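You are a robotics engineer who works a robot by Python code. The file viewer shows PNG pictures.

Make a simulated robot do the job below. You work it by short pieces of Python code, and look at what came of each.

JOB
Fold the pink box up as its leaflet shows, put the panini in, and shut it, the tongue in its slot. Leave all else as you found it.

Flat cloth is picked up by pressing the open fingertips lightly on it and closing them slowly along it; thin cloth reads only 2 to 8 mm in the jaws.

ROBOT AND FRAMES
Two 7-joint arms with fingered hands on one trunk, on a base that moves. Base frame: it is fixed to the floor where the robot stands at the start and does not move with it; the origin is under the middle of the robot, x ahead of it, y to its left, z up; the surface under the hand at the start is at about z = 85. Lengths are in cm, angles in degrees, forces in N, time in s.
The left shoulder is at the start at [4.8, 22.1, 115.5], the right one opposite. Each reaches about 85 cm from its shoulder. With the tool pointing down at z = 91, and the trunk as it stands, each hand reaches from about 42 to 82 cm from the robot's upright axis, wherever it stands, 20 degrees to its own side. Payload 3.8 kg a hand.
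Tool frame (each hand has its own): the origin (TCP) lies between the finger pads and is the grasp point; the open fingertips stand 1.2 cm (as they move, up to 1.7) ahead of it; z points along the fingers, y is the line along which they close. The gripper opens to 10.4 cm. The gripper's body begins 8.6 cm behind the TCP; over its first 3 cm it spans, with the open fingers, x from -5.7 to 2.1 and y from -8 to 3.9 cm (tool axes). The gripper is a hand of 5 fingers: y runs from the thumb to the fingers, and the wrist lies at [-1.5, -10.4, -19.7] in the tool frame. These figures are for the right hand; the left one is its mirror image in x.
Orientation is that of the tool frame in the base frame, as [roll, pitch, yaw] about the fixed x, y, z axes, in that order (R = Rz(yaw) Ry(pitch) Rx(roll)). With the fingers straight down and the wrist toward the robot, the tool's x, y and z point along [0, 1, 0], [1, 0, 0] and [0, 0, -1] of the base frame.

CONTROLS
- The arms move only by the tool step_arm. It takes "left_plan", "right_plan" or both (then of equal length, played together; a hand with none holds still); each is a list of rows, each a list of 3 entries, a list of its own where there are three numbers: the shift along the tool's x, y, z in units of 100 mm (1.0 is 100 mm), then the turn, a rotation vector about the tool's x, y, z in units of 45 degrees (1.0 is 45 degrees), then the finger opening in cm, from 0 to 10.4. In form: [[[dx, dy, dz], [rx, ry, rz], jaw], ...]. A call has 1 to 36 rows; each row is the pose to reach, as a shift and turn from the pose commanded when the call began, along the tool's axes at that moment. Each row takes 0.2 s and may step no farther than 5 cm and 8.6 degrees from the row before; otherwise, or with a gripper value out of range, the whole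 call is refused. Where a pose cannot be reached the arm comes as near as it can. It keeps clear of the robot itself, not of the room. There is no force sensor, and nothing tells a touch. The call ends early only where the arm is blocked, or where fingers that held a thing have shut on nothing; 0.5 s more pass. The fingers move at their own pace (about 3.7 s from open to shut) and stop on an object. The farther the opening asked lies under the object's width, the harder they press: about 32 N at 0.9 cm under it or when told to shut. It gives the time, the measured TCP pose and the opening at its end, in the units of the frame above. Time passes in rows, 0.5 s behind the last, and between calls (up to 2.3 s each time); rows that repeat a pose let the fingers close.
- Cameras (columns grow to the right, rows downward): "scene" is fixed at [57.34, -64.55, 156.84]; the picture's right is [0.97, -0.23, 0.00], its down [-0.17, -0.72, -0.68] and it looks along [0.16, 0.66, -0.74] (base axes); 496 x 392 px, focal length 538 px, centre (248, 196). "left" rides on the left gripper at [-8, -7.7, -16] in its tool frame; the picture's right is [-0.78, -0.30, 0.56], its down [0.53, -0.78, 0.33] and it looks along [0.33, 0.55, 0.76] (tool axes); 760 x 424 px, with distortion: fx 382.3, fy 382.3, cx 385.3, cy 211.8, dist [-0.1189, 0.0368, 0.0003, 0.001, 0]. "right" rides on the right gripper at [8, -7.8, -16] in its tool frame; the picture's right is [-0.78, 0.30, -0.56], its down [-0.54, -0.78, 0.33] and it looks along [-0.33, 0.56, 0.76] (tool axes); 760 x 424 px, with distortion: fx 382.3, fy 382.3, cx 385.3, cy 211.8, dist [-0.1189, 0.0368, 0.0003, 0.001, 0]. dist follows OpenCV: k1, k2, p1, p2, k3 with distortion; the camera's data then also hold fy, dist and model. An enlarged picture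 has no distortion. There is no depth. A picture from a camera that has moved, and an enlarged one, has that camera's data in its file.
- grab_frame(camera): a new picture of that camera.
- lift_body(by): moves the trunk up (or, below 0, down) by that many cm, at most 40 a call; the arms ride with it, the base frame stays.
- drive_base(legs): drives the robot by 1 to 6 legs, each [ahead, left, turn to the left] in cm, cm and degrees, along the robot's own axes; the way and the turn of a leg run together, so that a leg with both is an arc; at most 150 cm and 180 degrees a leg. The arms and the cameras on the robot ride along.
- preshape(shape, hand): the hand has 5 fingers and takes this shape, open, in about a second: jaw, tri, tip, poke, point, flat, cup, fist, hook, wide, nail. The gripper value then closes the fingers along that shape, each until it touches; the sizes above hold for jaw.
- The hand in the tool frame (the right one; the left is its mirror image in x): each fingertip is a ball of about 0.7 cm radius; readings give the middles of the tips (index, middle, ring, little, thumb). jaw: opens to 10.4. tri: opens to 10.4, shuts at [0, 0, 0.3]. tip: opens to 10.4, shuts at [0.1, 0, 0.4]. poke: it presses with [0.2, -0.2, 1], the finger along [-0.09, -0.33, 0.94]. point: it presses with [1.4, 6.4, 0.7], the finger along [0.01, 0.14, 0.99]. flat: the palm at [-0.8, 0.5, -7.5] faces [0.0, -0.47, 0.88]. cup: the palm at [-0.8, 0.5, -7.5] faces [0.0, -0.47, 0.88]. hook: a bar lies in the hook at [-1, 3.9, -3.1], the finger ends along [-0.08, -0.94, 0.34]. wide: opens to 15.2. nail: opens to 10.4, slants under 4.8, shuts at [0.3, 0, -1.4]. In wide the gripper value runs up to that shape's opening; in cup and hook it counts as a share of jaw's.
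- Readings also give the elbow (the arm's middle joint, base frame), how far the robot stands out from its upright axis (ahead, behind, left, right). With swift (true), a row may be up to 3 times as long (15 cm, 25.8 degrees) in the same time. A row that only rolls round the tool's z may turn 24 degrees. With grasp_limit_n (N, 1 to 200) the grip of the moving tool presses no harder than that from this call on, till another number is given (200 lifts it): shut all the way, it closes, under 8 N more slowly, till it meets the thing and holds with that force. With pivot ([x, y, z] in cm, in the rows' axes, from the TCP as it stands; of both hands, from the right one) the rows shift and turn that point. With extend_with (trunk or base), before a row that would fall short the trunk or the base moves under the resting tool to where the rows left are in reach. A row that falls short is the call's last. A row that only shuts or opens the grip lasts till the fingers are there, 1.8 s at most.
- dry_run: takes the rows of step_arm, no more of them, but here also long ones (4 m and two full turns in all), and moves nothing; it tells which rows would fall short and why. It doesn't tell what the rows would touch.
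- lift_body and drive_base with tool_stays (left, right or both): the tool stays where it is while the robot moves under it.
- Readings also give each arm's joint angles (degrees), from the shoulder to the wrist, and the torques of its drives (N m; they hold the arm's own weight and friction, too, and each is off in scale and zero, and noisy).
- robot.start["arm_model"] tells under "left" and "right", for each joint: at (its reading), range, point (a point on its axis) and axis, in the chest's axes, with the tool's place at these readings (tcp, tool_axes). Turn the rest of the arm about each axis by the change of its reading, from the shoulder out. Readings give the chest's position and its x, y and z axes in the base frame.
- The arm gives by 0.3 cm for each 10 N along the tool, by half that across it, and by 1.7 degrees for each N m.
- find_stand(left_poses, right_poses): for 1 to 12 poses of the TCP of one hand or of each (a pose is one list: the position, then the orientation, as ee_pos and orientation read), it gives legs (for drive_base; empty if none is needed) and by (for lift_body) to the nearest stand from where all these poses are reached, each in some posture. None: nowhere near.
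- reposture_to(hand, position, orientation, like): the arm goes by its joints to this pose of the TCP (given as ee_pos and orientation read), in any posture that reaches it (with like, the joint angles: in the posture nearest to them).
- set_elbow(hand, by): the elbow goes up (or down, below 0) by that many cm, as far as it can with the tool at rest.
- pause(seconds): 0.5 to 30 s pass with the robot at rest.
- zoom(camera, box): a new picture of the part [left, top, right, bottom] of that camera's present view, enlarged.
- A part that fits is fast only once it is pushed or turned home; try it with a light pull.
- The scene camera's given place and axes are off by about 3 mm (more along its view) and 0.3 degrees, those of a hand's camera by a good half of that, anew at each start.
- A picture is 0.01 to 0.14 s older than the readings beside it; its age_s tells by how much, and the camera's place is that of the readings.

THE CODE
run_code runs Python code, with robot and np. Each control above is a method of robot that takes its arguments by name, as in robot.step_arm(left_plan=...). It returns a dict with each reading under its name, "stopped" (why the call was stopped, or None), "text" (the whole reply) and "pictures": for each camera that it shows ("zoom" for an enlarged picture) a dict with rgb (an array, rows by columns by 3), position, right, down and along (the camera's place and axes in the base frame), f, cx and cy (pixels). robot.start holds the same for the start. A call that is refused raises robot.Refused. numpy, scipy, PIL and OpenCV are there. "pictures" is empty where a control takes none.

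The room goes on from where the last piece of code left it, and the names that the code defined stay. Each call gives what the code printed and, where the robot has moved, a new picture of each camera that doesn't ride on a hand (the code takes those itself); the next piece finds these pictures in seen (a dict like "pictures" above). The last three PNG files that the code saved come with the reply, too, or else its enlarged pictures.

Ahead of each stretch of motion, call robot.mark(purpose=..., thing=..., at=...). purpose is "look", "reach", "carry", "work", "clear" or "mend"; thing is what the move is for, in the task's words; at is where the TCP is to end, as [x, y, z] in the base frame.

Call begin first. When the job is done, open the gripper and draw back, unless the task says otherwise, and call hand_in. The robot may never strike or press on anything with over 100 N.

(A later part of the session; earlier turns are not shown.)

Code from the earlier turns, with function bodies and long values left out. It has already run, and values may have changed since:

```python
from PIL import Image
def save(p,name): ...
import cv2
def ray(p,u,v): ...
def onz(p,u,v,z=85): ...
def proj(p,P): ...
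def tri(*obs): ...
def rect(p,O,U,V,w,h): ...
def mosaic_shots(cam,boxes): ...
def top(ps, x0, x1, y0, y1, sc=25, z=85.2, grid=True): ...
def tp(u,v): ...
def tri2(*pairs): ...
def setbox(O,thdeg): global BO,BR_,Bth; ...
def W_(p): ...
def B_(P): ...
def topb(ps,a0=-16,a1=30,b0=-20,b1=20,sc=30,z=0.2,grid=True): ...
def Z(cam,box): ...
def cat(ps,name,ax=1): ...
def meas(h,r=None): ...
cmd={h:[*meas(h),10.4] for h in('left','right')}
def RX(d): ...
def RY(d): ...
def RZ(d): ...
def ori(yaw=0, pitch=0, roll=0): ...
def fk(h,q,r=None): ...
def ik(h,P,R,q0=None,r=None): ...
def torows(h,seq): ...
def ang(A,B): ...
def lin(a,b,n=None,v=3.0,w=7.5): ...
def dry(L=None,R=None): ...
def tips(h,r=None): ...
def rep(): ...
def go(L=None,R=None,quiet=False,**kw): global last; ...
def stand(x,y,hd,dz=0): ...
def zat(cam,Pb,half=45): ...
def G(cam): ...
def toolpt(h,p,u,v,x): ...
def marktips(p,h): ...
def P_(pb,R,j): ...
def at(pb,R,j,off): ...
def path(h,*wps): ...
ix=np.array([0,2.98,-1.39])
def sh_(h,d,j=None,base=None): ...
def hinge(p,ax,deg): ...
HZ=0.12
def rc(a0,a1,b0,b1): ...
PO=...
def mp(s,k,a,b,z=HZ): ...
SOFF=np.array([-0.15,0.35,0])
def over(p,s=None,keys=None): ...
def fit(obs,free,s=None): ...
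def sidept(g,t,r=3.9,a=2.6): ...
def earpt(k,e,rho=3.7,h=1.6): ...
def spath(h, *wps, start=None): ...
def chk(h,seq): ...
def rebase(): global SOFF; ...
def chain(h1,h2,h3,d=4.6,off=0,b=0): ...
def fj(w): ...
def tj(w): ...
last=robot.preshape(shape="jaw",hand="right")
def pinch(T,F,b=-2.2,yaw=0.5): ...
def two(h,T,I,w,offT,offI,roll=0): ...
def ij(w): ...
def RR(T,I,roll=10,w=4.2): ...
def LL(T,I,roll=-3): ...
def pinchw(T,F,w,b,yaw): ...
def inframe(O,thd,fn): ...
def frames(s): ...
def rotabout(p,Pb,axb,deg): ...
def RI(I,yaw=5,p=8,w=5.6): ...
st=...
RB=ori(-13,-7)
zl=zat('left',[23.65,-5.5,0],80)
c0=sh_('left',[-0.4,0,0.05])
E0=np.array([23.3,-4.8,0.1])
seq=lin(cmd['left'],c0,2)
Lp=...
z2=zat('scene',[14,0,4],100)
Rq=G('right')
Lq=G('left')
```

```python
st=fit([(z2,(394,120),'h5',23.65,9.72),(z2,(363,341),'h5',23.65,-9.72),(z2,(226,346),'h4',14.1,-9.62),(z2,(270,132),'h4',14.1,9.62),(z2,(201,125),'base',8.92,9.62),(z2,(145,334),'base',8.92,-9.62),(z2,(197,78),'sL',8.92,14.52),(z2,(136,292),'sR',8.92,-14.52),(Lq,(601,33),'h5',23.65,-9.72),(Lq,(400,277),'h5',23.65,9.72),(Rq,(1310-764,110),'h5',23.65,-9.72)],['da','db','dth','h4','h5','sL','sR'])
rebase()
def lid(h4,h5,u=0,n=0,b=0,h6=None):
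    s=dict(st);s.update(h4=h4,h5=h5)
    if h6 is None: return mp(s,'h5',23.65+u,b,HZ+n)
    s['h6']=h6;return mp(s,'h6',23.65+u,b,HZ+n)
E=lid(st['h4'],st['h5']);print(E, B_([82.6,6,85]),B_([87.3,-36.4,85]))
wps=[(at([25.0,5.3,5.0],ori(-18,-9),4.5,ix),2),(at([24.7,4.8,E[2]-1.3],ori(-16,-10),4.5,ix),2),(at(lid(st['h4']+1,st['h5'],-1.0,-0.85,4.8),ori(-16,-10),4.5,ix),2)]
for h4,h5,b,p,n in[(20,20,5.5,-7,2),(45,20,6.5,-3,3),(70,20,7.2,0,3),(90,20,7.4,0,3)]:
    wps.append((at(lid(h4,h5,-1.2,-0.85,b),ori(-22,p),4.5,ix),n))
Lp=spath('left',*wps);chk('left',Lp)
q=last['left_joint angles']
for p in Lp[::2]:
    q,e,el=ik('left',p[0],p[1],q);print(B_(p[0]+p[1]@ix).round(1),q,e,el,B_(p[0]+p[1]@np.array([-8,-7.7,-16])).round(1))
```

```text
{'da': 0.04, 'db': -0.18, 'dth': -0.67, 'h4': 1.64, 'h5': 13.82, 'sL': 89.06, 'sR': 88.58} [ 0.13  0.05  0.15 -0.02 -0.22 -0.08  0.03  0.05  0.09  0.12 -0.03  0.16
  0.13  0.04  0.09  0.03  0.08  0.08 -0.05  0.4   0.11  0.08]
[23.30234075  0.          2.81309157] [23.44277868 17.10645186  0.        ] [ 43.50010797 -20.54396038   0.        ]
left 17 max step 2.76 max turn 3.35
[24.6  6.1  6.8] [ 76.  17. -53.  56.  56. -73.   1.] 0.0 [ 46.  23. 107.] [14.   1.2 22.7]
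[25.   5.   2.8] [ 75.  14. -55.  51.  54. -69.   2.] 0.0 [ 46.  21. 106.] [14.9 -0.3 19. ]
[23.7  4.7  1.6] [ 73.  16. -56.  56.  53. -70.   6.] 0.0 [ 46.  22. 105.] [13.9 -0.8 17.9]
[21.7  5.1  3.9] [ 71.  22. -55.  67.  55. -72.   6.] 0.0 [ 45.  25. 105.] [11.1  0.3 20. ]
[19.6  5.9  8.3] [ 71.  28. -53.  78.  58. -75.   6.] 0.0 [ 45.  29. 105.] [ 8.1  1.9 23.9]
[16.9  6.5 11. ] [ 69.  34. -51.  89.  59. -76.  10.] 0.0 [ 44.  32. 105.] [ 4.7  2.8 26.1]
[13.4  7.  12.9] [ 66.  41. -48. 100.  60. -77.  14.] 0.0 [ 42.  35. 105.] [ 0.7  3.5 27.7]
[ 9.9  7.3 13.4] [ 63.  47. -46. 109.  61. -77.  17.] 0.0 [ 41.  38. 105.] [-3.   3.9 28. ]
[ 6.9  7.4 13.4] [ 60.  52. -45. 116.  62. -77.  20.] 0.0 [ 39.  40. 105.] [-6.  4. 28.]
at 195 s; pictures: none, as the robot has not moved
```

```python
robot.mark(purpose="work",thing="back wall of the pink box",at=Lp[-1][0].tolist())
print(last['left_elbow']);last=robot.set_elbow(hand='left',by=-5);print(last['left_elbow'],last['left_joint angles'])
go(Lp[:11]);print(last['left_elbow'])
q=last['left_joint angles']
for p in Lp[12::2]:
    q,e,el=ik('left',p[0],p[1],q);print(q,e,el)
st.update(h4=45,h5=20)
z2=zat('scene',[14,0,4],100);Rq=G('right');Lq=G('left')
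cat([z2,over(z2)],'a.png');cat([over(Lq),over(Rq)],'b.png')
```

```text
[46.11, 24.49, 106.87]
[44.28, 19.07, 102.6] [65.6, 5.6, -20.2, 59.9, 28.8, -84.7, -12.2]
t 199.4 stopped None
left tcp(box) [13.77  7.59  9.81] err [-0.3  -0.05  0.07] ang 0.39 w 4.51 idx [16.5   6.38 11.03] th [11.03  8.59 11.47]
   q [55.2, 19.0, -26.3, 89.3, 39.8, -90.0, -1.4] tq [19.48, -0.59, 5.86, 5.63, 0.37, 0.44, -0.01]
   tips [[-0.11, 2.92, -1.38], [0.92, -0.25, -4.8], [2.49, -0.7, -5.49], [3.59, -0.76, -6.04], [-0.08, -3.0, -1.5]]
right tcp(box) [-0.66 -2.19  1.7 ] err [-0.13 -0.06 -0.05] ang 0.25 w 1.41 idx [ 0.58 -1.43  1.31] th [-2.47 -2.5   1.44]
   q [51.4, 13.1, -64.4, 111.2, 12.2, -104.5, 70.5] tq [16.66, -2.38, 4.13, 3.38, -0.77, 0.56, 0.13]
   tips [[0.63, 1.31, 0.37], [-1.13, 1.23, 0.4], [-2.84, 1.32, -0.08], [-4.29, 0.87, -1.18], [-0.13, -1.83, 0.29]]
[42.01, 25.76, 98.78]
[ 51.  23. -23. 100.  42. -93.   1.] 0.0 [41. 28. 97.]
[ 46.  26. -20. 109.  43. -95.   3.] 0.0 [39. 30. 96.]
[ 41.  28. -18. 116.  44. -97.   5.] 0.0 [38. 31. 95.]
at 199 s; pictures: scene, a.png, b.png
```

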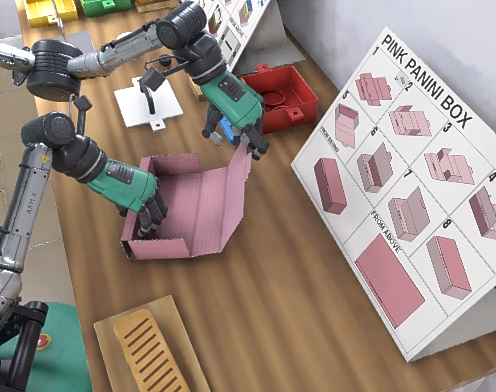

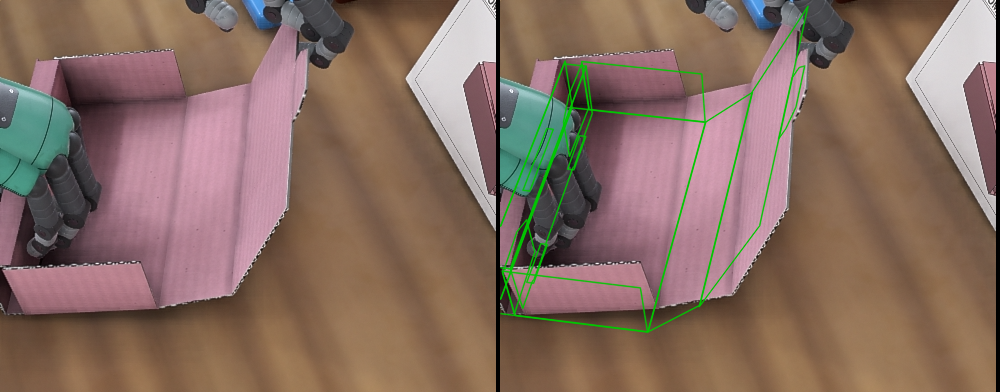

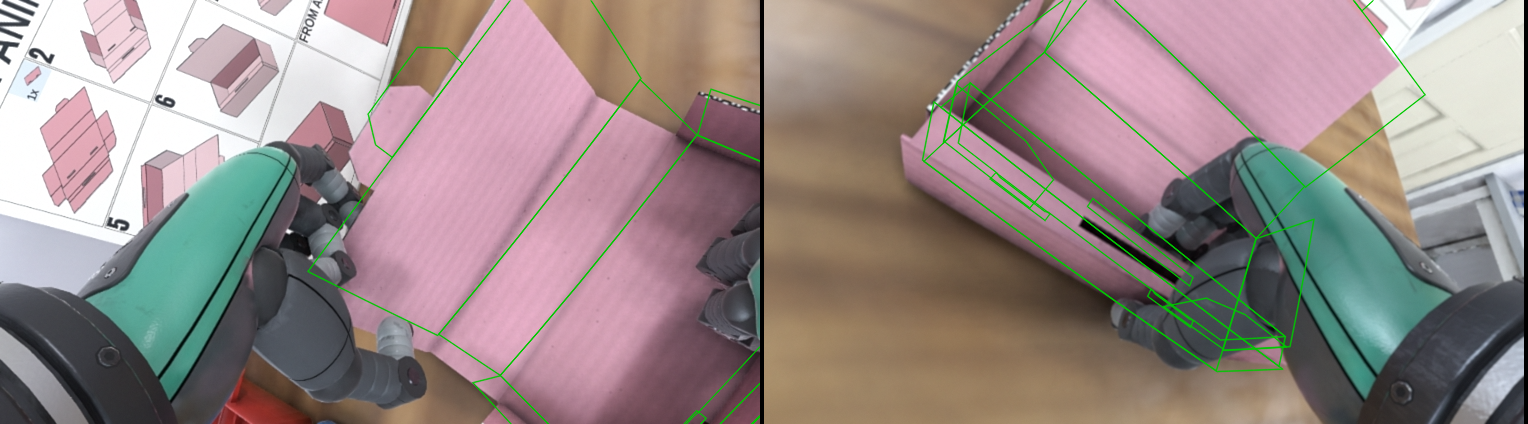

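```python
import inspect
Sq=G('scene');Lq=G('left');Rq=G('right')
z2=zat('scene',[9,0,4],95)
Image.fromarray(cv2.resize(Sq['rgb'],None,fx=2,fy=2,interpolation=cv2.INTER_CUBIC)).save('a.png')
cat([z2],'b.png');cat([Lq,Rq],'c.png',0)
print(PO)
```

```text
{'base': [[(-1.33, -9.62), (8.95, -9.62), (8.95, 9.62), (-1.33, 9.62)], [(0, 3.5), (0.47, 3.5), (0.47, 6.87), (0, 6.87)], [(0, -3.5), (0.47, -3.5), (0.47, -6.87), (0, -6.87)]], 'h1': [[(-6.1, -9.7), (-1.33, -9.7), (-1.33, 9.7), (-6.1, 9.7)]], 'h2': [[(-7.75, -9.4), (-6.1, -9.4), (-6.1, 9.4), (-7.75, 9.4)], [(-7.12, -2.88), (-6.65, -2.88), (-6.65, 2.88), (-7.12, 2.88)]], 'h3': [[(-7.75, 9.4), (-12.35, 9.1), (-12.35, 6.8), (-12.53, 6.6), (-12.53, 3.8), (-12.35, 3.6), (-12.35, -3.6), (-12.53, -3.8), (-12.53, -6.6), (-12.35, -6.8), (-12.35, -9.1), (-7.75, -9.4)]], 'h4': [[(8.95, -9.62), (14.1, -9.62), (14.1, 9.62), (8.95, 9.62)]], 'h5': [[(14.1, -9.72), (23.65, -9.72), (23.65, 9.72), (14.1, 9.72)]], 'h6': [[(23.65, 2.72), (24.7, 2.72), (25.85, 1.82), (25.85, -1.82), (24.7, -2.72), (23.65, -2.72)]], 'sL': [[(0, 9.62), (8.92, 9.62), (8.92, 14.52), (0, 14.52)]], 'eL': [[(0, 9.82), (0, 14.3), (-3.35, 14.3), (-5.13, 13.32), (-5.13, 9.82)]], 'sR': [[(0, -9.62), (8.92, -9.62), (8.92, -14.52), (0, -14.52)]], 'eR': [[(0, -9.82), (0, -14.3), (-3.35, -14.3), (-5.13, -13.32), (-5.13, -9.82)]]}
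at 199 s; pictures: a.png, b.png, c.png
```

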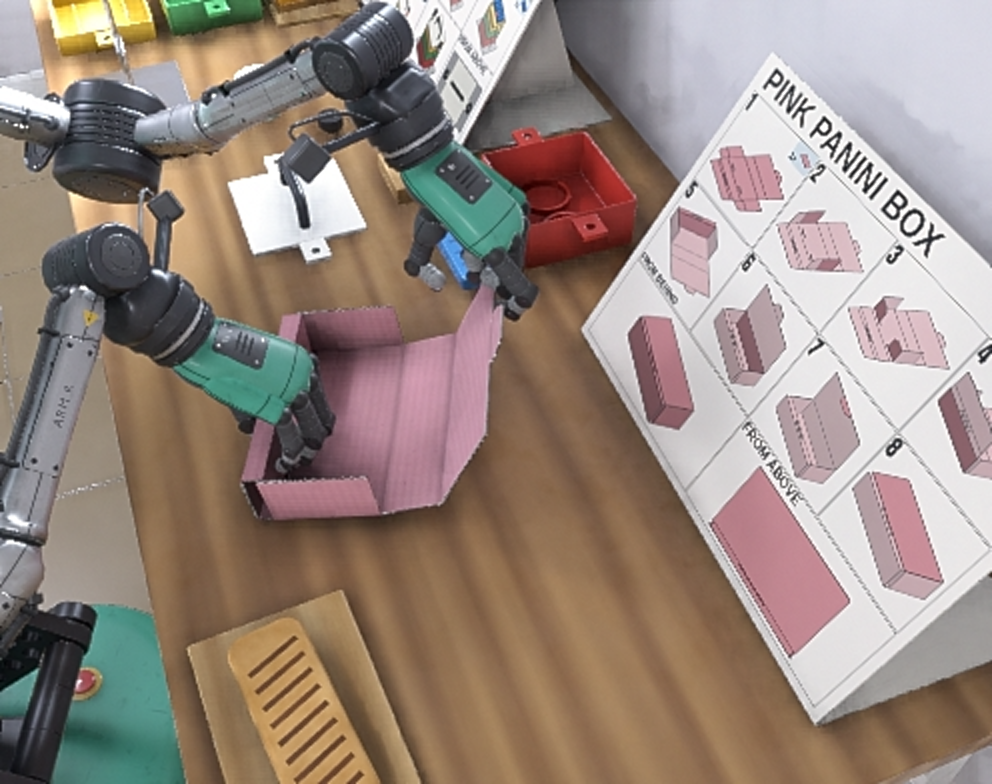

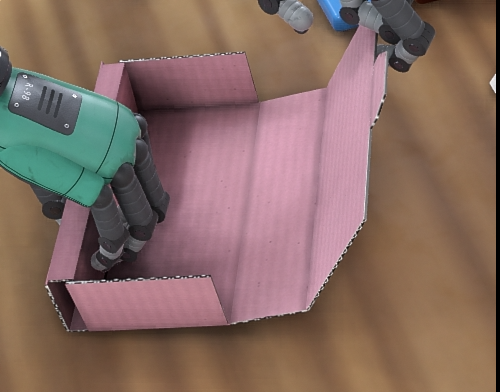

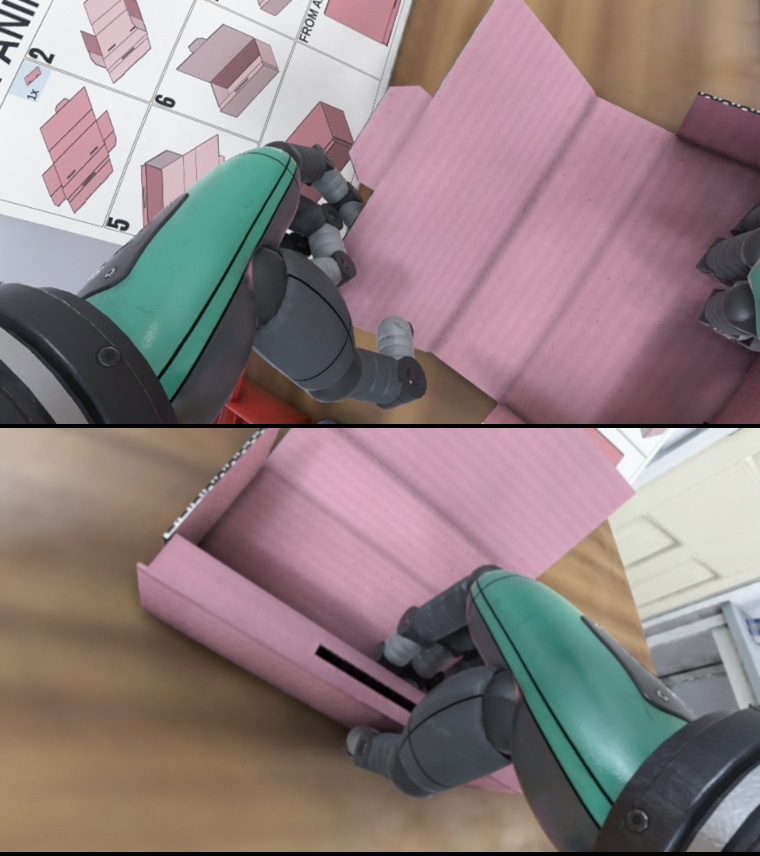

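```python
obs=[(z2,(229,324),'base',8.95,-9.62),(z2,(307,311),'h4',14.1,-9.62),(z2,(365,218),'h5',23.65,-9.72),(z2,(258,102),'base',8.95,9.62),(z2,(326,88),'h4',14.1,9.62),(z2,(211,275),'sR',8.92,-14.52),(z2,(245,53),'sL',8.92,14.52),(z2,(68,330),'base',-1.33,-9.62),(z2,(47,283),'h1',-6.1,-9.7),
(Lq,(596,95),'h4',14.1,-9.62),(Lq,(677,134),'base',8.95,-9.62),(Lq,(431,351),'h4',14.1,9.62),(Lq,(499,402),'base',8.95,9.62),(Lq,(698,94),'sR',8.92,-14.52),(Lq,(433,98),'h5',23.65,-2.72),
(Rq,(137,135),'h1',-6.1,9.7),(Rq,(141,176),'base',-1.33,9.62),(Rq,(635,65),'h5',23.65,-9.72)]
s1=fit(obs,['da','db','dth','tilt','h4','h5'],st)
s2=fit(obs,['da','db','dth','tilt','dz','h4','h5'],st)
cat([over(z2,s1)],'a.png');cat([over(Lq,s1),over(Rq,s1)],'b.png',0)
print(tips('left').round(2),tips('right').round(2))
zl=Z('scene',[310,110,470,290]);cat([zl],'c.png')
```

```text
{'da': -0.25, 'db': 0.13, 'dth': 5.94, 'tilt': 7.13, 'h4': 12.0, 'h5': 48.69} [ 0.04 -0.02  0.02 -0.06  0.03  0.04  0.22  0.11  0.2   0.04  0.07  0.06
  0.17 -0.06  0.06 -0.01  0.03  0.06  0.03  0.04  0.01  0.07 -0.06  0.18
  0.05  0.23  0.15 -0.15 -0.04 -0.04 -0.1   0.01  0.01  0.21  0.06  0.07]
{'da': -0.27, 'db': 0.11, 'dth': 5.99, 'tilt': 6.82, 'dz': 0.08, 'h4': 12.04, 'h5': 48.98} [ 0.03 -0.03  0.02 -0.06  0.03  0.04  0.19  0.1   0.19  0.05  0.09  0.06
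  0.18 -0.07  0.03 -0.04  0.02  0.03  0.03  0.04  0.02  0.05 -0.05  0.18
  0.07  0.24  0.13 -0.18 -0.03 -0.04 -0.08 -0.02  0.01  0.21  0.06  0.07]
[[16.5   6.38 11.03]
 [14.11  8.43 14.62]
 [14.31 10.03 15.34]
 [14.68 11.07 15.89]
 [11.03  8.59 11.47]] [[ 0.58 -1.43  1.31]
 [ 0.67 -3.19  1.27]
 [ 0.94 -4.89  1.75]
 [ 0.66 -6.38  2.85]
 [-2.47 -2.5   1.44]]
at 199 s; pictures: a.png, b.png, c.png
```

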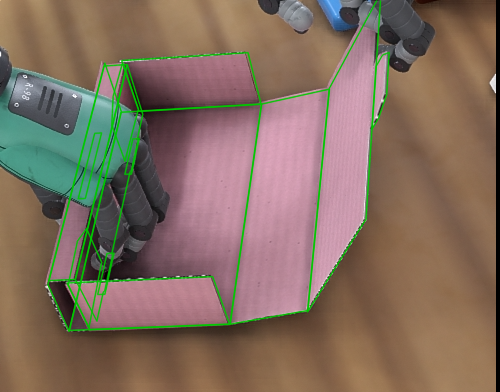

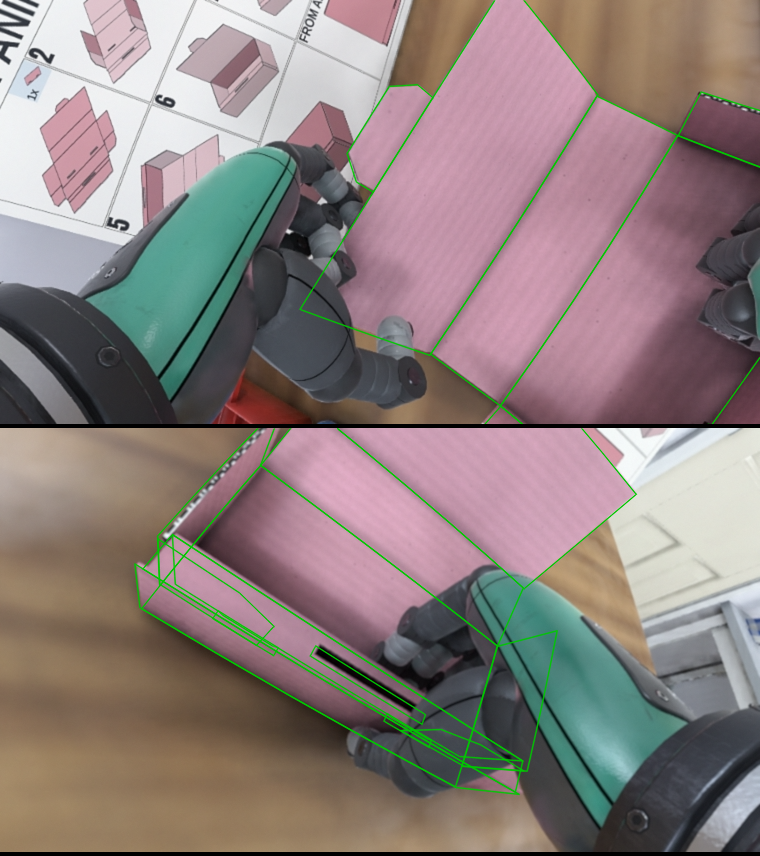

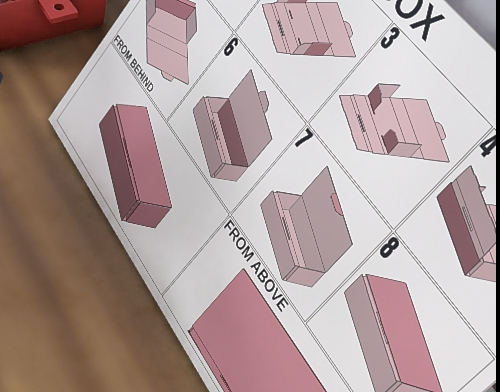

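```python
st.update(s1)
za=zat('scene',[15.5,6.4,12],42);zb=zat('left',[16,6.4,12],110);zc=zat('scene',[0,-3,2],45);zd=zat('right',[0,-2,2],120)
cat([za,zc],'a.png');cat([zb,zd],'b.png',0)
```

```text
at 199 s; pictures: a.png, b.png
```

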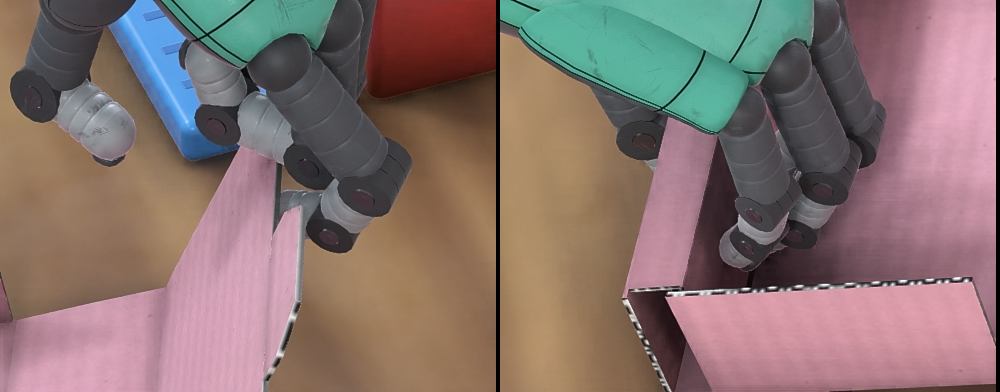

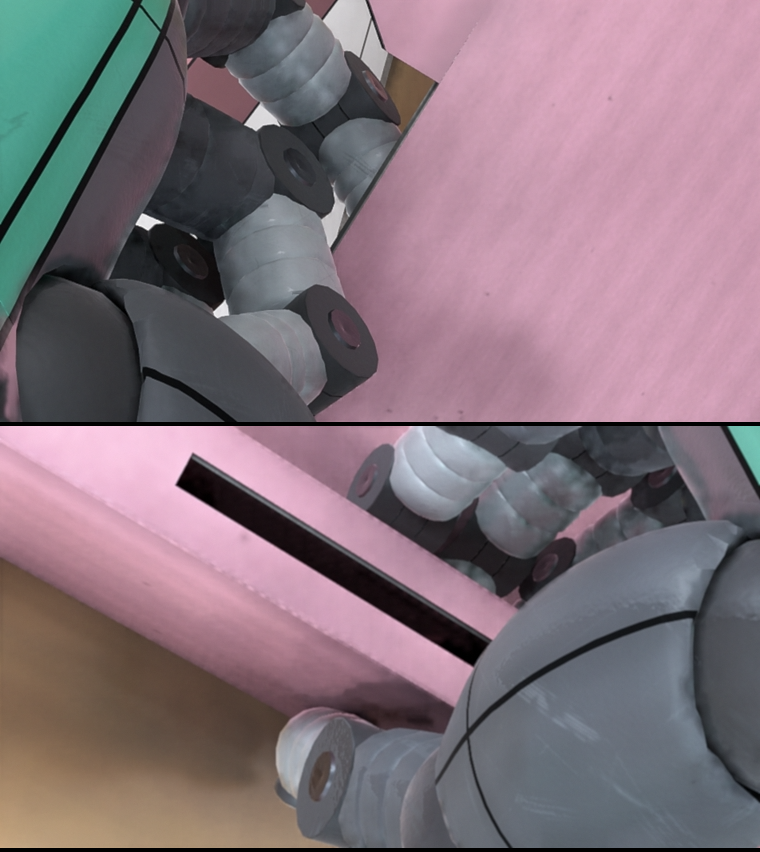

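```python
rebase();print(BO,Bth,st)
def inpanel(Pb,k,s=None):
    F=frames(s or st)[k];return (np.linalg.inv(F)@np.r_[Pb,1])[:3]
TL=tips('left');TR=tips('right')
print('idx on lid',inpanel(TL[0],'h5').round(2),TL.round(2),TR.round(2))
for t in TR: print(inpanel(t,'base').round(2))
def mk(p,h):
    im=p['rgb'].copy();off=SOFF if p['position'][2]>150 else 0
    for t in tips(h):
        X=W_(t+off);uv=proj(p,X);r=0.7*p['f']/((X-p['position'])@p['along'])
        cv2.circle(im,tuple(np.round(uv).astype(int)),int(r),(255,0,0),1,cv2.LINE_AA)
    return im
cat([mk(za,'left'),mk(zc,'right')],'a.png');cat([mk(zb,'left'),mk(zd,'right')],'b.png',0)
for p in Lp: print(B_(p[0]+p[1]@ix).round(2),end=' ')
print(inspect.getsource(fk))
```

```text
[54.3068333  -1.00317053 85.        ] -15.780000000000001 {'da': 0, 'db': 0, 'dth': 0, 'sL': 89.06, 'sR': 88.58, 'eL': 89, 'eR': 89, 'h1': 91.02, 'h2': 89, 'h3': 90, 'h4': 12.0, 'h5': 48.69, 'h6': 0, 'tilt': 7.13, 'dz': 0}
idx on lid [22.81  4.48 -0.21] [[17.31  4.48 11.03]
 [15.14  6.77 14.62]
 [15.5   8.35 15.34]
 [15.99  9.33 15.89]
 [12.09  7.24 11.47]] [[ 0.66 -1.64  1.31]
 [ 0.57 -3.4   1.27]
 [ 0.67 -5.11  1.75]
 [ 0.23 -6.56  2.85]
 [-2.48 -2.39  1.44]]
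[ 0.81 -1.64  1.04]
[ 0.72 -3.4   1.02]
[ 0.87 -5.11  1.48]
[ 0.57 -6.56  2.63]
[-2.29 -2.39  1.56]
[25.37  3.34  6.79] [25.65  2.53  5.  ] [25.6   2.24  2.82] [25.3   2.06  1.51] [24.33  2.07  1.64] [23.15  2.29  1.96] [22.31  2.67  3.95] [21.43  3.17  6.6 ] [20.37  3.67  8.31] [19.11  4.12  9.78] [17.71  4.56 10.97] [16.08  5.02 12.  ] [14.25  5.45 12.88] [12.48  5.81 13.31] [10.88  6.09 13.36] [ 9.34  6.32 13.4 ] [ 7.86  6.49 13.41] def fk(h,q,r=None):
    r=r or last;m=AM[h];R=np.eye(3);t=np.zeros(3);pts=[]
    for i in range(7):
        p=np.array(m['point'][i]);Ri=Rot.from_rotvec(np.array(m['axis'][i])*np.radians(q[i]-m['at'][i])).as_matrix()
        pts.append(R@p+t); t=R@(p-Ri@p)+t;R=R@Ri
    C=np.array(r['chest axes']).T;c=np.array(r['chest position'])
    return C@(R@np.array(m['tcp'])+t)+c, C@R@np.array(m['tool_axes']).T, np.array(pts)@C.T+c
at 199 s; pictures: a.png, b.png
```

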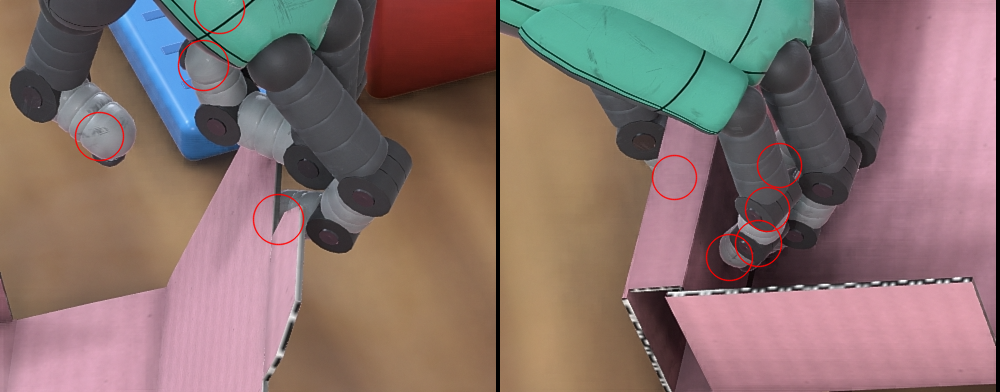

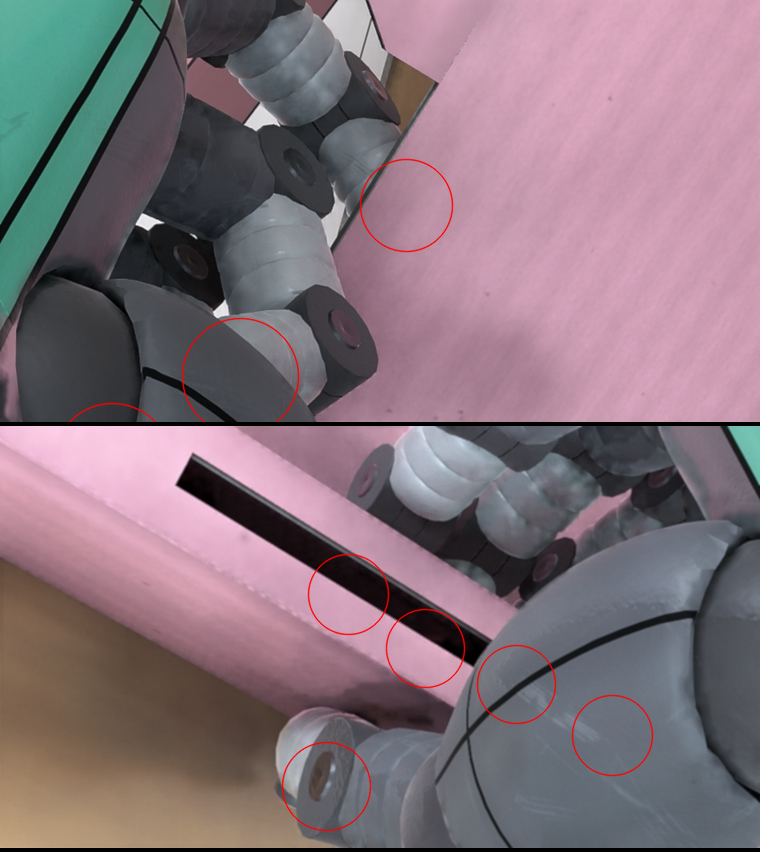

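```python
def ixn(w): return np.array([0,w/2+0.73,-1.39])
def thn(w): return np.array([0,-(w/2+0.75),-1.47])
I0=B_(cmd['left'][0]+cmd['left'][1]@ix)
L=[]
for i in range(1,10):
    t=i/9;w=4.5*(1-t)
    L.append(at(I0+np.array([-0.15,0,-0.1])*t,ori(-27.94+10*t,-3),w,ixn(w+0.1*t)))
L+=[L[-1]]*2
chk('left',L);print(dry(L))
robot.mark(purpose='reach',thing='edge of the pink box lid',at=[float(x) for x in L[-1][0]])
go(L,grasp_limit_n=10)
Lq=G('left');Rq=G('right');z2=zat('scene',[9,0,5],95);zb=zat('left',[16.6,4.6,11.5],110);za=zat('scene',[16,4.6,11.5],42)
cat([over(z2),za],'a.png');cat([over(Lq),zb],'b.png',0)
```

```text
left 11 max step 0.24 max turn 1.11
every row is in reach
left fingertips at the last pose, as now bent (base frame): [[74.1, -2.7, 95.8], [72.1, -0.2, 99.4], [72.7, 1.3, 100.1], [73.3, 2.3, 100.7], [69.2, 0.6, 96.2]]
t 202.2 stopped None
left tcp(box) [16.59  4.7   9.46] err [-0.16 -0.12 -0.06] ang 0.44 w 1.87 idx [17.89  3.99 10.9 ] th [15.34  4.84 11.26]
   q [57.0, 15.9, -28.2, 86.0, 33.0, -89.1, 7.6] tq [19.52, 0.25, 5.89, 6.3, 0.04, 0.51, -0.03]
   tips [[-0.27, 1.38, -1.52], [0.85, -0.21, -5.96], [2.41, -0.51, -6.59], [3.73, -0.41, -7.13], [-0.27, -1.32, -1.73]]
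right tcp(box) [-0.61 -2.27  1.74] err [-0.1  -0.05 -0.01] ang 0.25 w 1.18 idx [ 0.54 -1.67  1.3 ] th [-2.43 -2.23  1.55]
   q [51.5, 13.1, -64.4, 111.2, 12.2, -104.5, 70.6] tq [16.02, -2.55, 3.55, 3.19, -0.55, 0.3, 0.02]
   tips [[0.6, 1.16, 0.42], [-1.13, 1.23, 0.4], [-2.79, 1.35, 0.03], [-4.29, 0.87, -1.18], [0.03, -1.81, 0.22]]
at 203 s; pictures: scene, a.png, b.png
```

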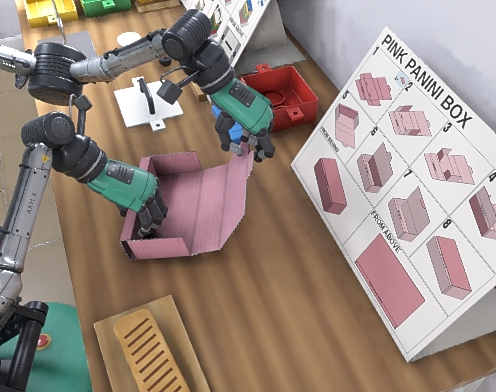

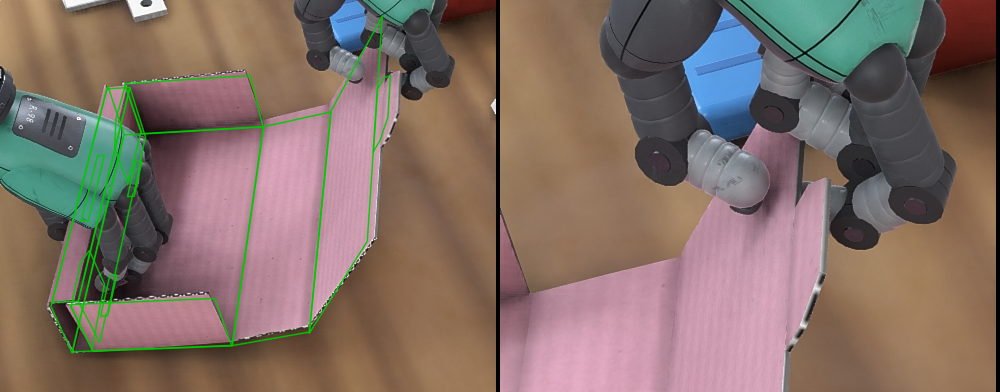

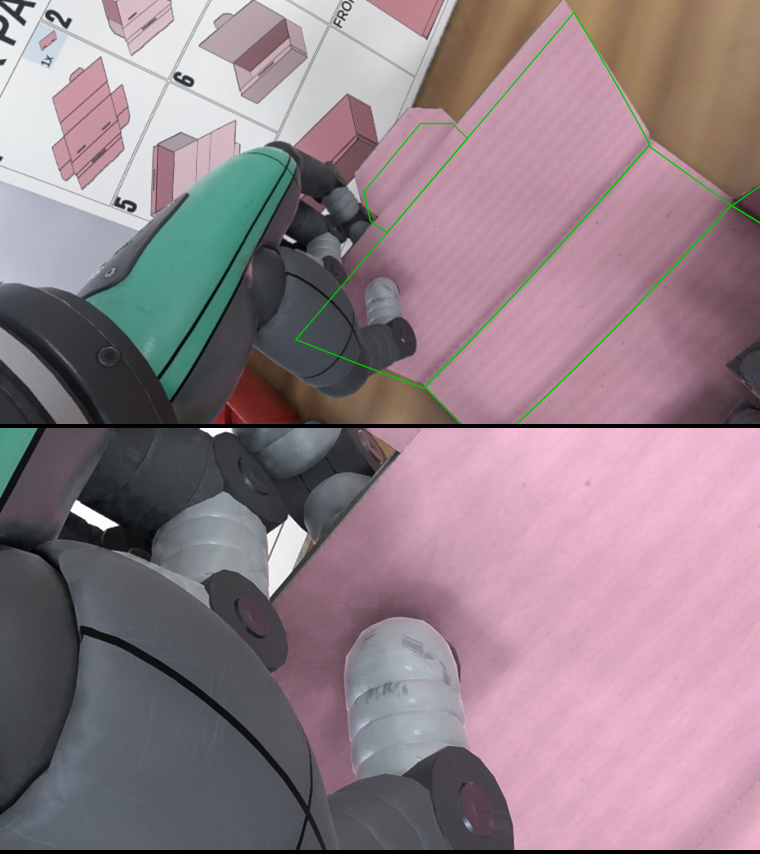

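```python
r=robot.grab_frame(camera='left');print(r['text'][:900]);Lq=r['pictures']['left']
Rq=G('right');z2=zat('scene',[9,0,5],95);zb=zat('left',[16.6,4.6,11.5],110);za=zat('scene',[16,4.6,11.5],42)
cat([z2,za],'a.png');cat([Lq,zb],'b.png',0);cat([over(Rq)],'c.png')
```

```text
taken
at 203 s; pictures: a.png, b.png, c.png
```

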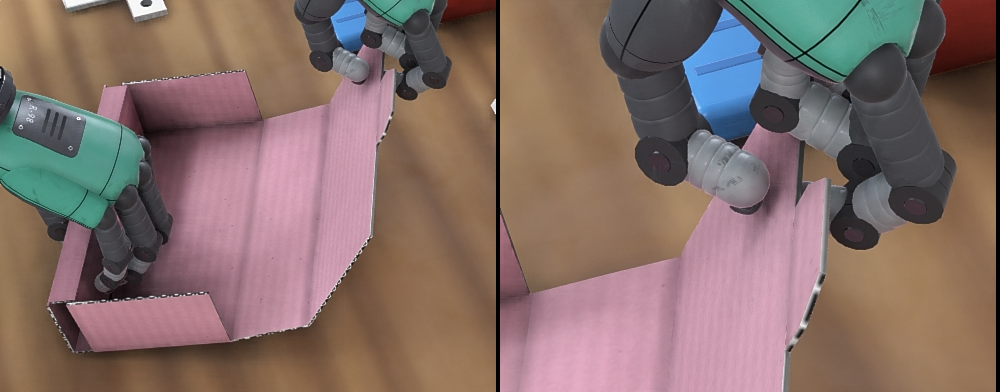

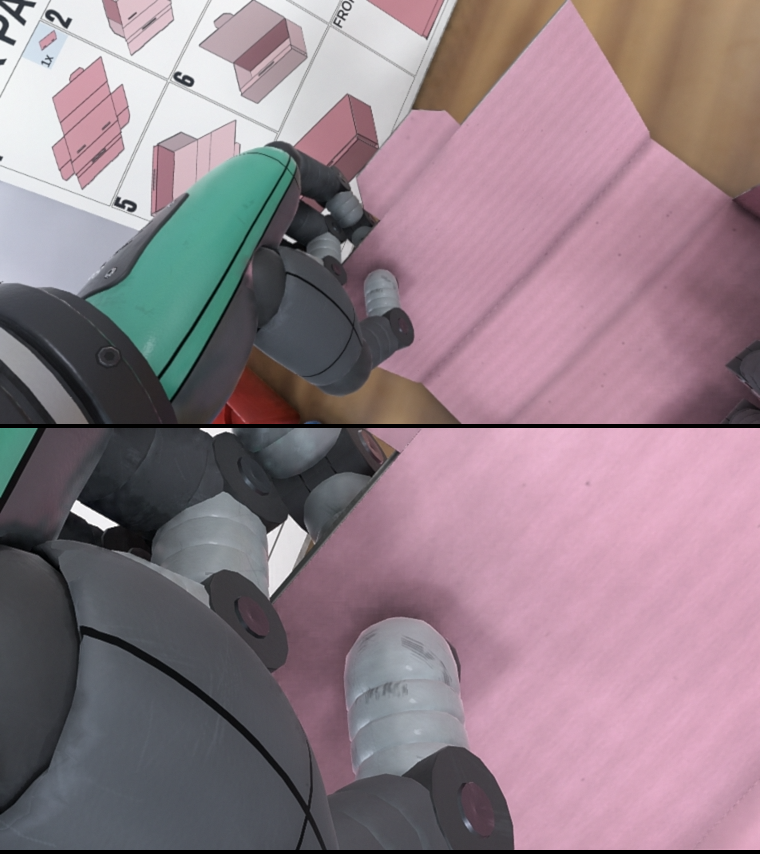

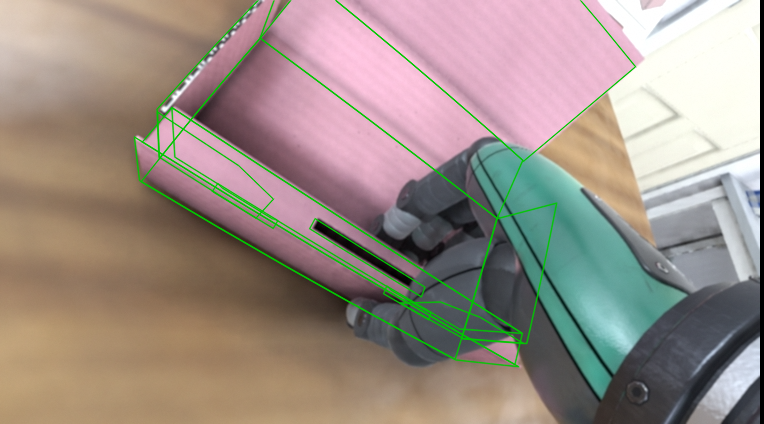

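```python
last=robot.pause(seconds=0.5);rep()
za=zat('scene',[16.3,4.6,11.3],25);zb=zat('left',[16.6,4.6,11.3],65)
cat([mk(za,'left'),mk(zb,'left')],'a.png',0)
```

```text
t 203.0 stopped None
left tcp(box) [16.58  4.72  9.45] err [-0.16 -0.1  -0.07] ang 0.31 w 0.71 idx [17.33  4.07 10.85] th [15.82  4.68 11.17]
   q [57.0, 15.9, -28.2, 86.0, 33.0, -89.1, 7.6] tq [20.36, -0.62, 6.08, 5.75, 0.02, 0.54, 0.03]
   tips [[-0.39, 0.84, -1.45], [0.85, -0.21, -5.96], [2.41, -0.51, -6.59], [3.73, -0.41, -7.13], [-0.28, -0.81, -1.68]]
right tcp(box) [-0.61 -2.27  1.72] err [-0.1  -0.05 -0.03] ang 0.25 w 1.18 idx [ 0.54 -1.67  1.28] th [-2.43 -2.23  1.53]
   q [51.5, 13.1, -64.4, 111.2, 12.2, -104.5, 70.5] tq [16.33, -2.77, 3.62, 3.39, -0.56, 0.32, 0.05]
   tips [[0.6, 1.16, 0.42], [-1.13, 1.23, 0.4], [-2.79, 1.35, 0.03], [-4.29, 0.87, -1.18], [0.03, -1.81, 0.22]]
at 203 s; pictures: scene, a.png
```

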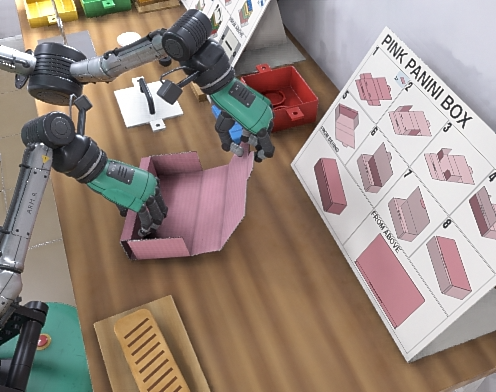

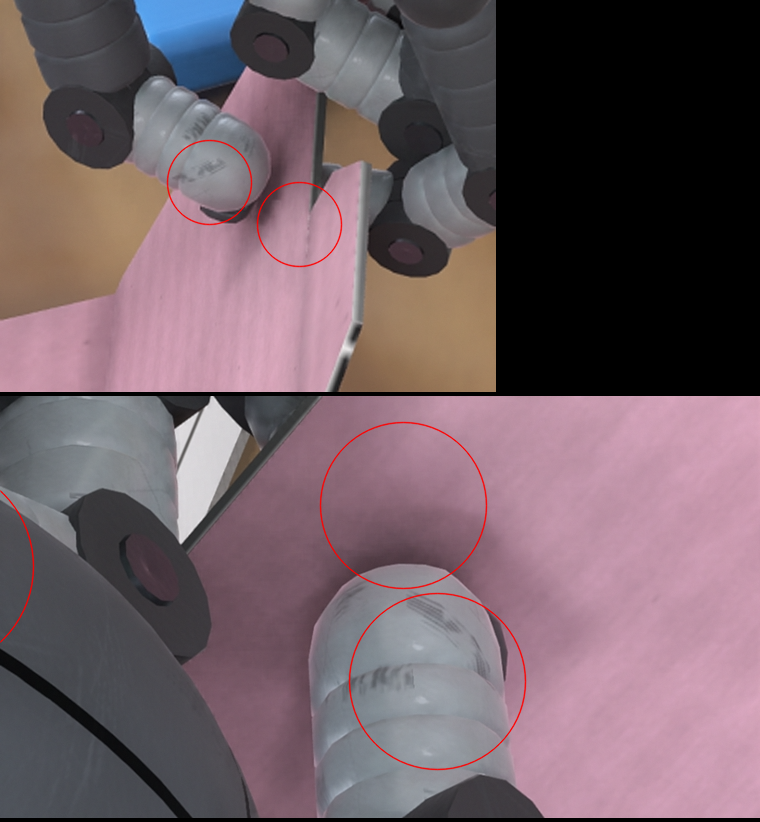

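```python
pn=np.array([-0.33,0,-1.56])
def LP(e,r,yaw=-18,p=-2,b=4.45,w=0,off=None): return at([8.95+r*np.cos(np.radians(e)),b,0.12+r*np.sin(np.radians(e))],ori(yaw,p),w,pn if off is None else off)
print(B_(cmd['left'][0]+cmd['left'][1]@pn))
L=[LP(e,13.28,p=-3+min(i,6)*0.4) for i,e in enumerate([55.5,57,60,64,69,74,79,83,85])]
R=path('right',(sh_('right',[0,0,-0.7]),3))
chk('left',L);print(dry(L))
robot.mark(purpose='work',thing='back wall of the pink box',at=[float(x) for x in LP(103,13.3)[0]])
go(L,R)
print(last['left_elbow'])
Lq=G('left');Rq=G('right');z2=zat('scene',[6,0,6],90)
st.update(tilt=0,h4=68,h5=27)
cat([z2,over(z2)],'a.png');cat([Lq,Rq],'b.png',0)
```

```text
[16.72376211  4.48517802 11.08063349]
left 9 max step 1.15 max turn 0.4
every row is in reach
left fingertips at the last pose, as now bent (base frame): [[65.9, -0.1, 98.3], [65.7, 1.6, 102.8], [66.4, 3.1, 103.5], [67.1, 4.1, 104.0], [64.5, 1.0, 98.6]]
t 205.3 stopped None
left tcp(box) [10.09  4.72 11.92] err [-0.11 -0.04  0.13] ang 0.22 w 0.19 idx [10.71  4.08 13.36] th [ 9.29  4.77 13.58]
   q [49.1, 20.8, -25.4, 106.3, 33.7, -96.2, 13.8] tq [17.53, -0.81, 5.41, 4.95, 0.31, 0.59, -0.04]
   tips [[-0.43, 0.78, -1.45], [0.85, -0.21, -5.96], [2.41, -0.51, -6.59], [3.73, -0.41, -7.13], [-0.21, -0.79, -1.65]]
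right tcp(box) [-0.38 -2.16  1.54] err [0.13 0.06 0.49] ang 0.42 w 1.22 idx [ 0.77 -1.56  1.11] th [-2.2  -2.12  1.35]
   q [51.1, 13.3, -64.4, 111.0, 11.9, -103.6, 70.6] tq [11.79, -2.3, 1.83, 2.49, 0.22, 0.21, -0.02]
   tips [[0.6, 1.16, 0.42], [-1.13, 1.23, 0.4], [-2.79, 1.35, 0.03], [-4.34, 1.04, -1.17], [0.03, -1.81, 0.22]]
[40.15, 26.83, 96.59]
at 205 s; pictures: scene, a.png, b.png
```

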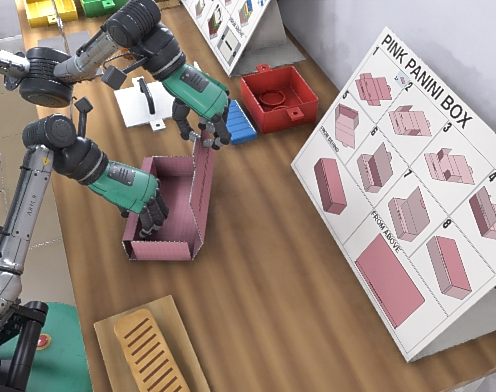

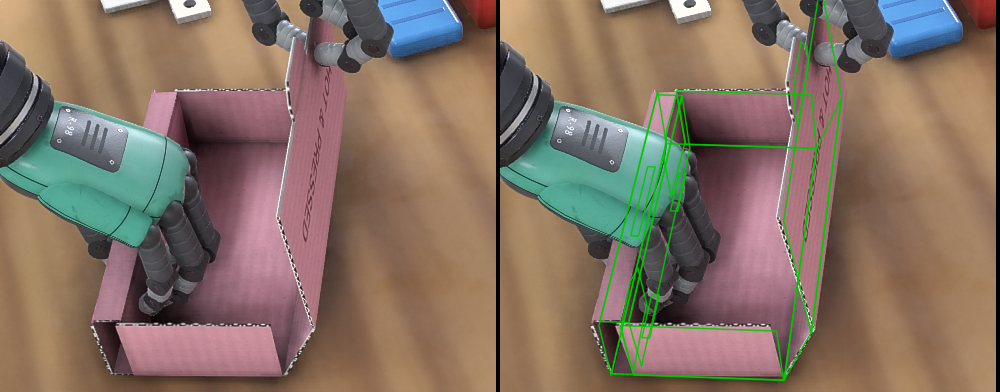

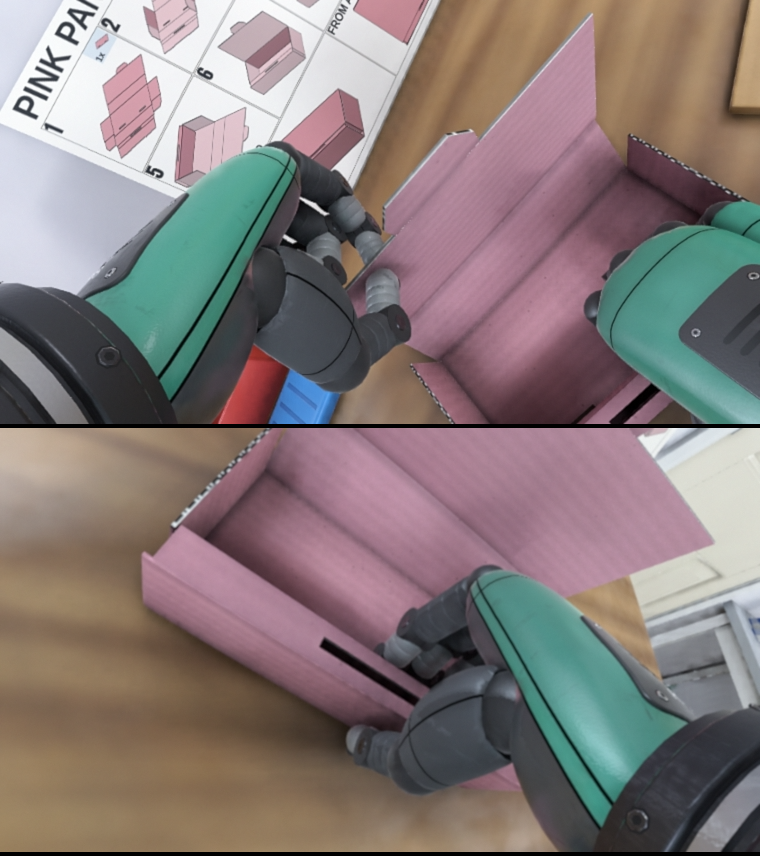

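```python
obs=[(z2,(285,375),'base',8.95,-9.62),(z2,(315,327),'h4',14.1,-9.62),(z2,(277,218),'h5',23.65,-9.72),(z2,(271,324),'sR',8.92,-14.52),(z2,(109,374),'base',-1.33,-9.62),(z2,(91,321),'h1',-6.1,-9.7),(z2,(154,92),'h1',-6.1,9.7),
(Lq,(592,14),'h5',23.65,-9.72),(Lq,(596,122),'h4',14.1,-9.62),(Lq,(629,135),'sR',8.92,-14.52),(Lq,(411,364),'sL',8.92,14.52),(Lq,(477,139),'h5',23.65,-2.72),(Lq,(440,361),'base',8.95,9.62),(Lq,(447,133),'h6',25.85,-1.82),
(Rq,(142,124),'h1',-6.1,9.7),(Rq,(142,175),'base',-1.33,9.62),(Rq,(714,114),'h5',23.65,-9.72)]
s1=fit(obs,['da','db','dth','tilt','h4','h5','h6'],st)
cat([over(z2,s1)],'a.png');cat([over(Lq,s1),over(Rq,s1)],'b.png',0)
TL=tips('left');print(inpanel(TL[0],'h5',s1).round(2),inpanel(TL[4],'h5',s1).round(2))
for t in tips('right'): print(inpanel(t,'base',s1).round(2))
```

```text
{'da': 0.09, 'db': 0.01, 'dth': -0.56, 'tilt': 2.79, 'h4': 62.87, 'h5': 31.76, 'h6': -0.37} [-0.16  0.05 -0.1   0.08  0.05 -0.07 -0.03  0.12  0.1  -0.05  0.19  0.21
  0.16 -0.07  0.03 -0.14 -0.07 -0.2   0.09 -0.06 -0.1   0.22  0.11  0.02
  0.09  0.25 -0.01  0.01 -0.04 -0.19 -0.03 -0.03 -0.03 -0.  ]
[22.14  4.17 -0.45] [22.54  4.85  0.94]
[ 0.75 -1.56  1.01]
[ 0.83 -3.29  1.  ]
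[ 0.98 -4.96  1.34]
[ 0.76 -6.52  2.54]
[-2.2  -2.16  1.39]
at 205 s; pictures: a.png, b.png
```

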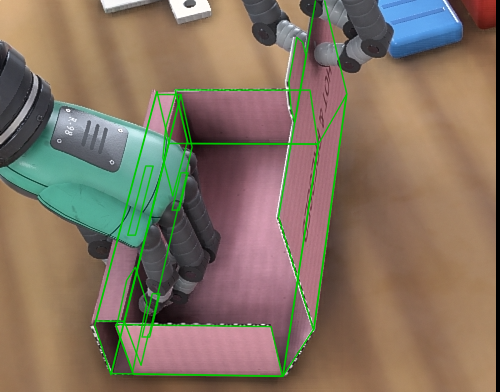

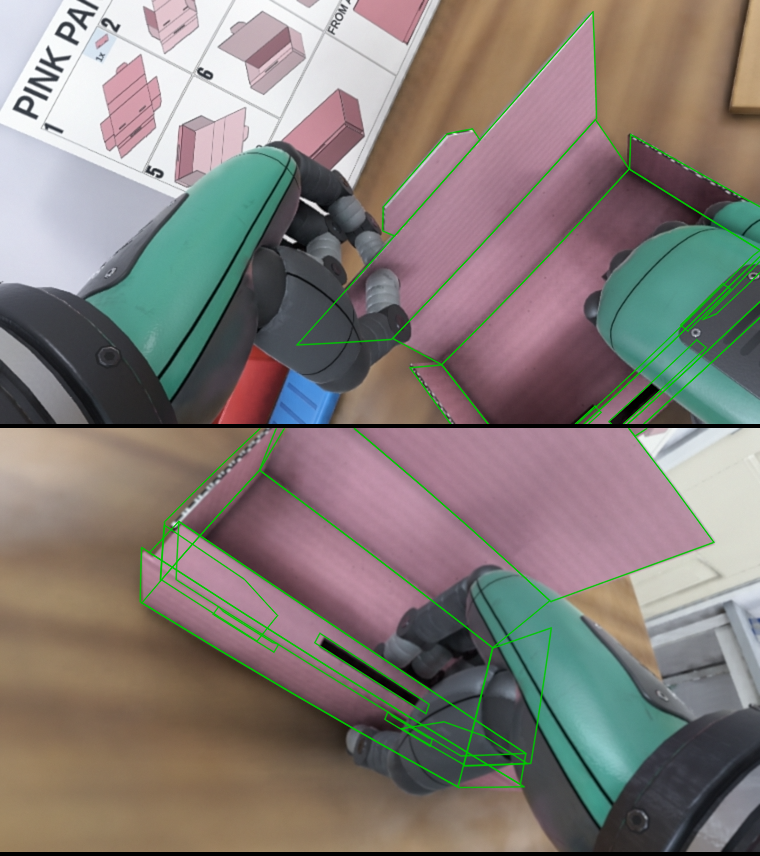

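```python
st.update(s1);rebase()
print(B_(cmd['left'][0]+cmd['left'][1]@pn))
es=[88,92.5,97,101,104.5,106.5]
L=[LP(e,13.2-0.04*i,yaw=-18-0.7*i,p=-1-0.3*i,b=4.52) for i,e in enumerate(es)]
def clr(pl,pr):
    A={'Lcam':pl[0]+pl[1]@np.array([-8,-7.7,-16]),'Lwr':pl[0]+pl[1]@np.array([1.5,-10.4,-19.7]),'Lpalm':pl[0]+pl[1]@np.array([1.5,-3,-11])}
    Bq={'Rcam':pr[0]+pr[1]@np.array([8,-7.8,-16]),'Rwr':pr[0]+pr[1]@np.array([-1.5,-10.4,-19.7]),'Rpalm':pr[0]+pr[1]@np.array([-1.5,-3,-11])}
    d=sorted((round(float(np.linalg.norm(a-b)),1),k+'-'+m) for k,a in A.items() for m,b in Bq.items());return d[:3]
chk('left',L);print(dry(L));print(clr(L[-1],cmd['right']))
go(L)
print(last['left_elbow'])
Lq=G('left');Rq=G('right');z2=zat('scene',[6,0,6],90)
st.update(tilt=0,h4=88,h5=28)
cat([z2,over(z2)],'a.png');cat([Lq,Rq],'b.png',0)
```

```text
[ 9.97355462  4.53769515 13.34946559]
left 6 max step 1.04 max turn 0.76
every row is in reach
left fingertips at the last pose, as now bent (base frame): [[61.2, 1.3, 97.5], [61.4, 2.8, 102.0], [62.2, 4.2, 102.7], [62.9, 5.1, 103.2], [60.0, 2.3, 97.7]]
[(9.9, 'Lcam-Rwr'), (12.2, 'Lcam-Rcam'), (12.7, 'Lpalm-Rcam')]
t 206.9 stopped None
left tcp(box) [ 5.32  4.81 11.12] err [ 0.   -0.04  0.09] ang 0.23 w 0.26 idx [ 5.97  4.03 12.47] th [ 4.44  4.81 12.51]
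   q [43.9, 23.9, -24.1, 115.4, 37.0, -99.8, 13.6] tq [15.96, 0.38, 5.0, 4.81, 0.63, 0.27, -0.09]
   tips [[-0.48, 0.84, -1.39], [0.85, -0.21, -5.96], [2.41, -0.51, -6.59], [3.73, -0.41, -7.13], [-0.32, -0.87, -1.36]]
right tcp(box) [-0.53 -2.23  1.41] err [0.05 0.01 0.36] ang 0.2 w 1.21 idx [ 0.58 -1.58  0.98] th [-2.34 -2.21  1.22]
   q [51.0, 13.3, -64.5, 110.9, 12.0, -103.6, 70.6] tq [13.06, -2.31, 2.26, 2.66, -0.14, 0.32, 0.07]
   tips [[0.64, 1.12, 0.41], [-1.05, 1.11, 0.42], [-2.79, 1.35, 0.03], [-4.34, 1.04, -1.17], [0.03, -1.81, 0.22]]
[38.62, 29.11, 95.3]
at 207 s; pictures: scene, a.png, b.png
```

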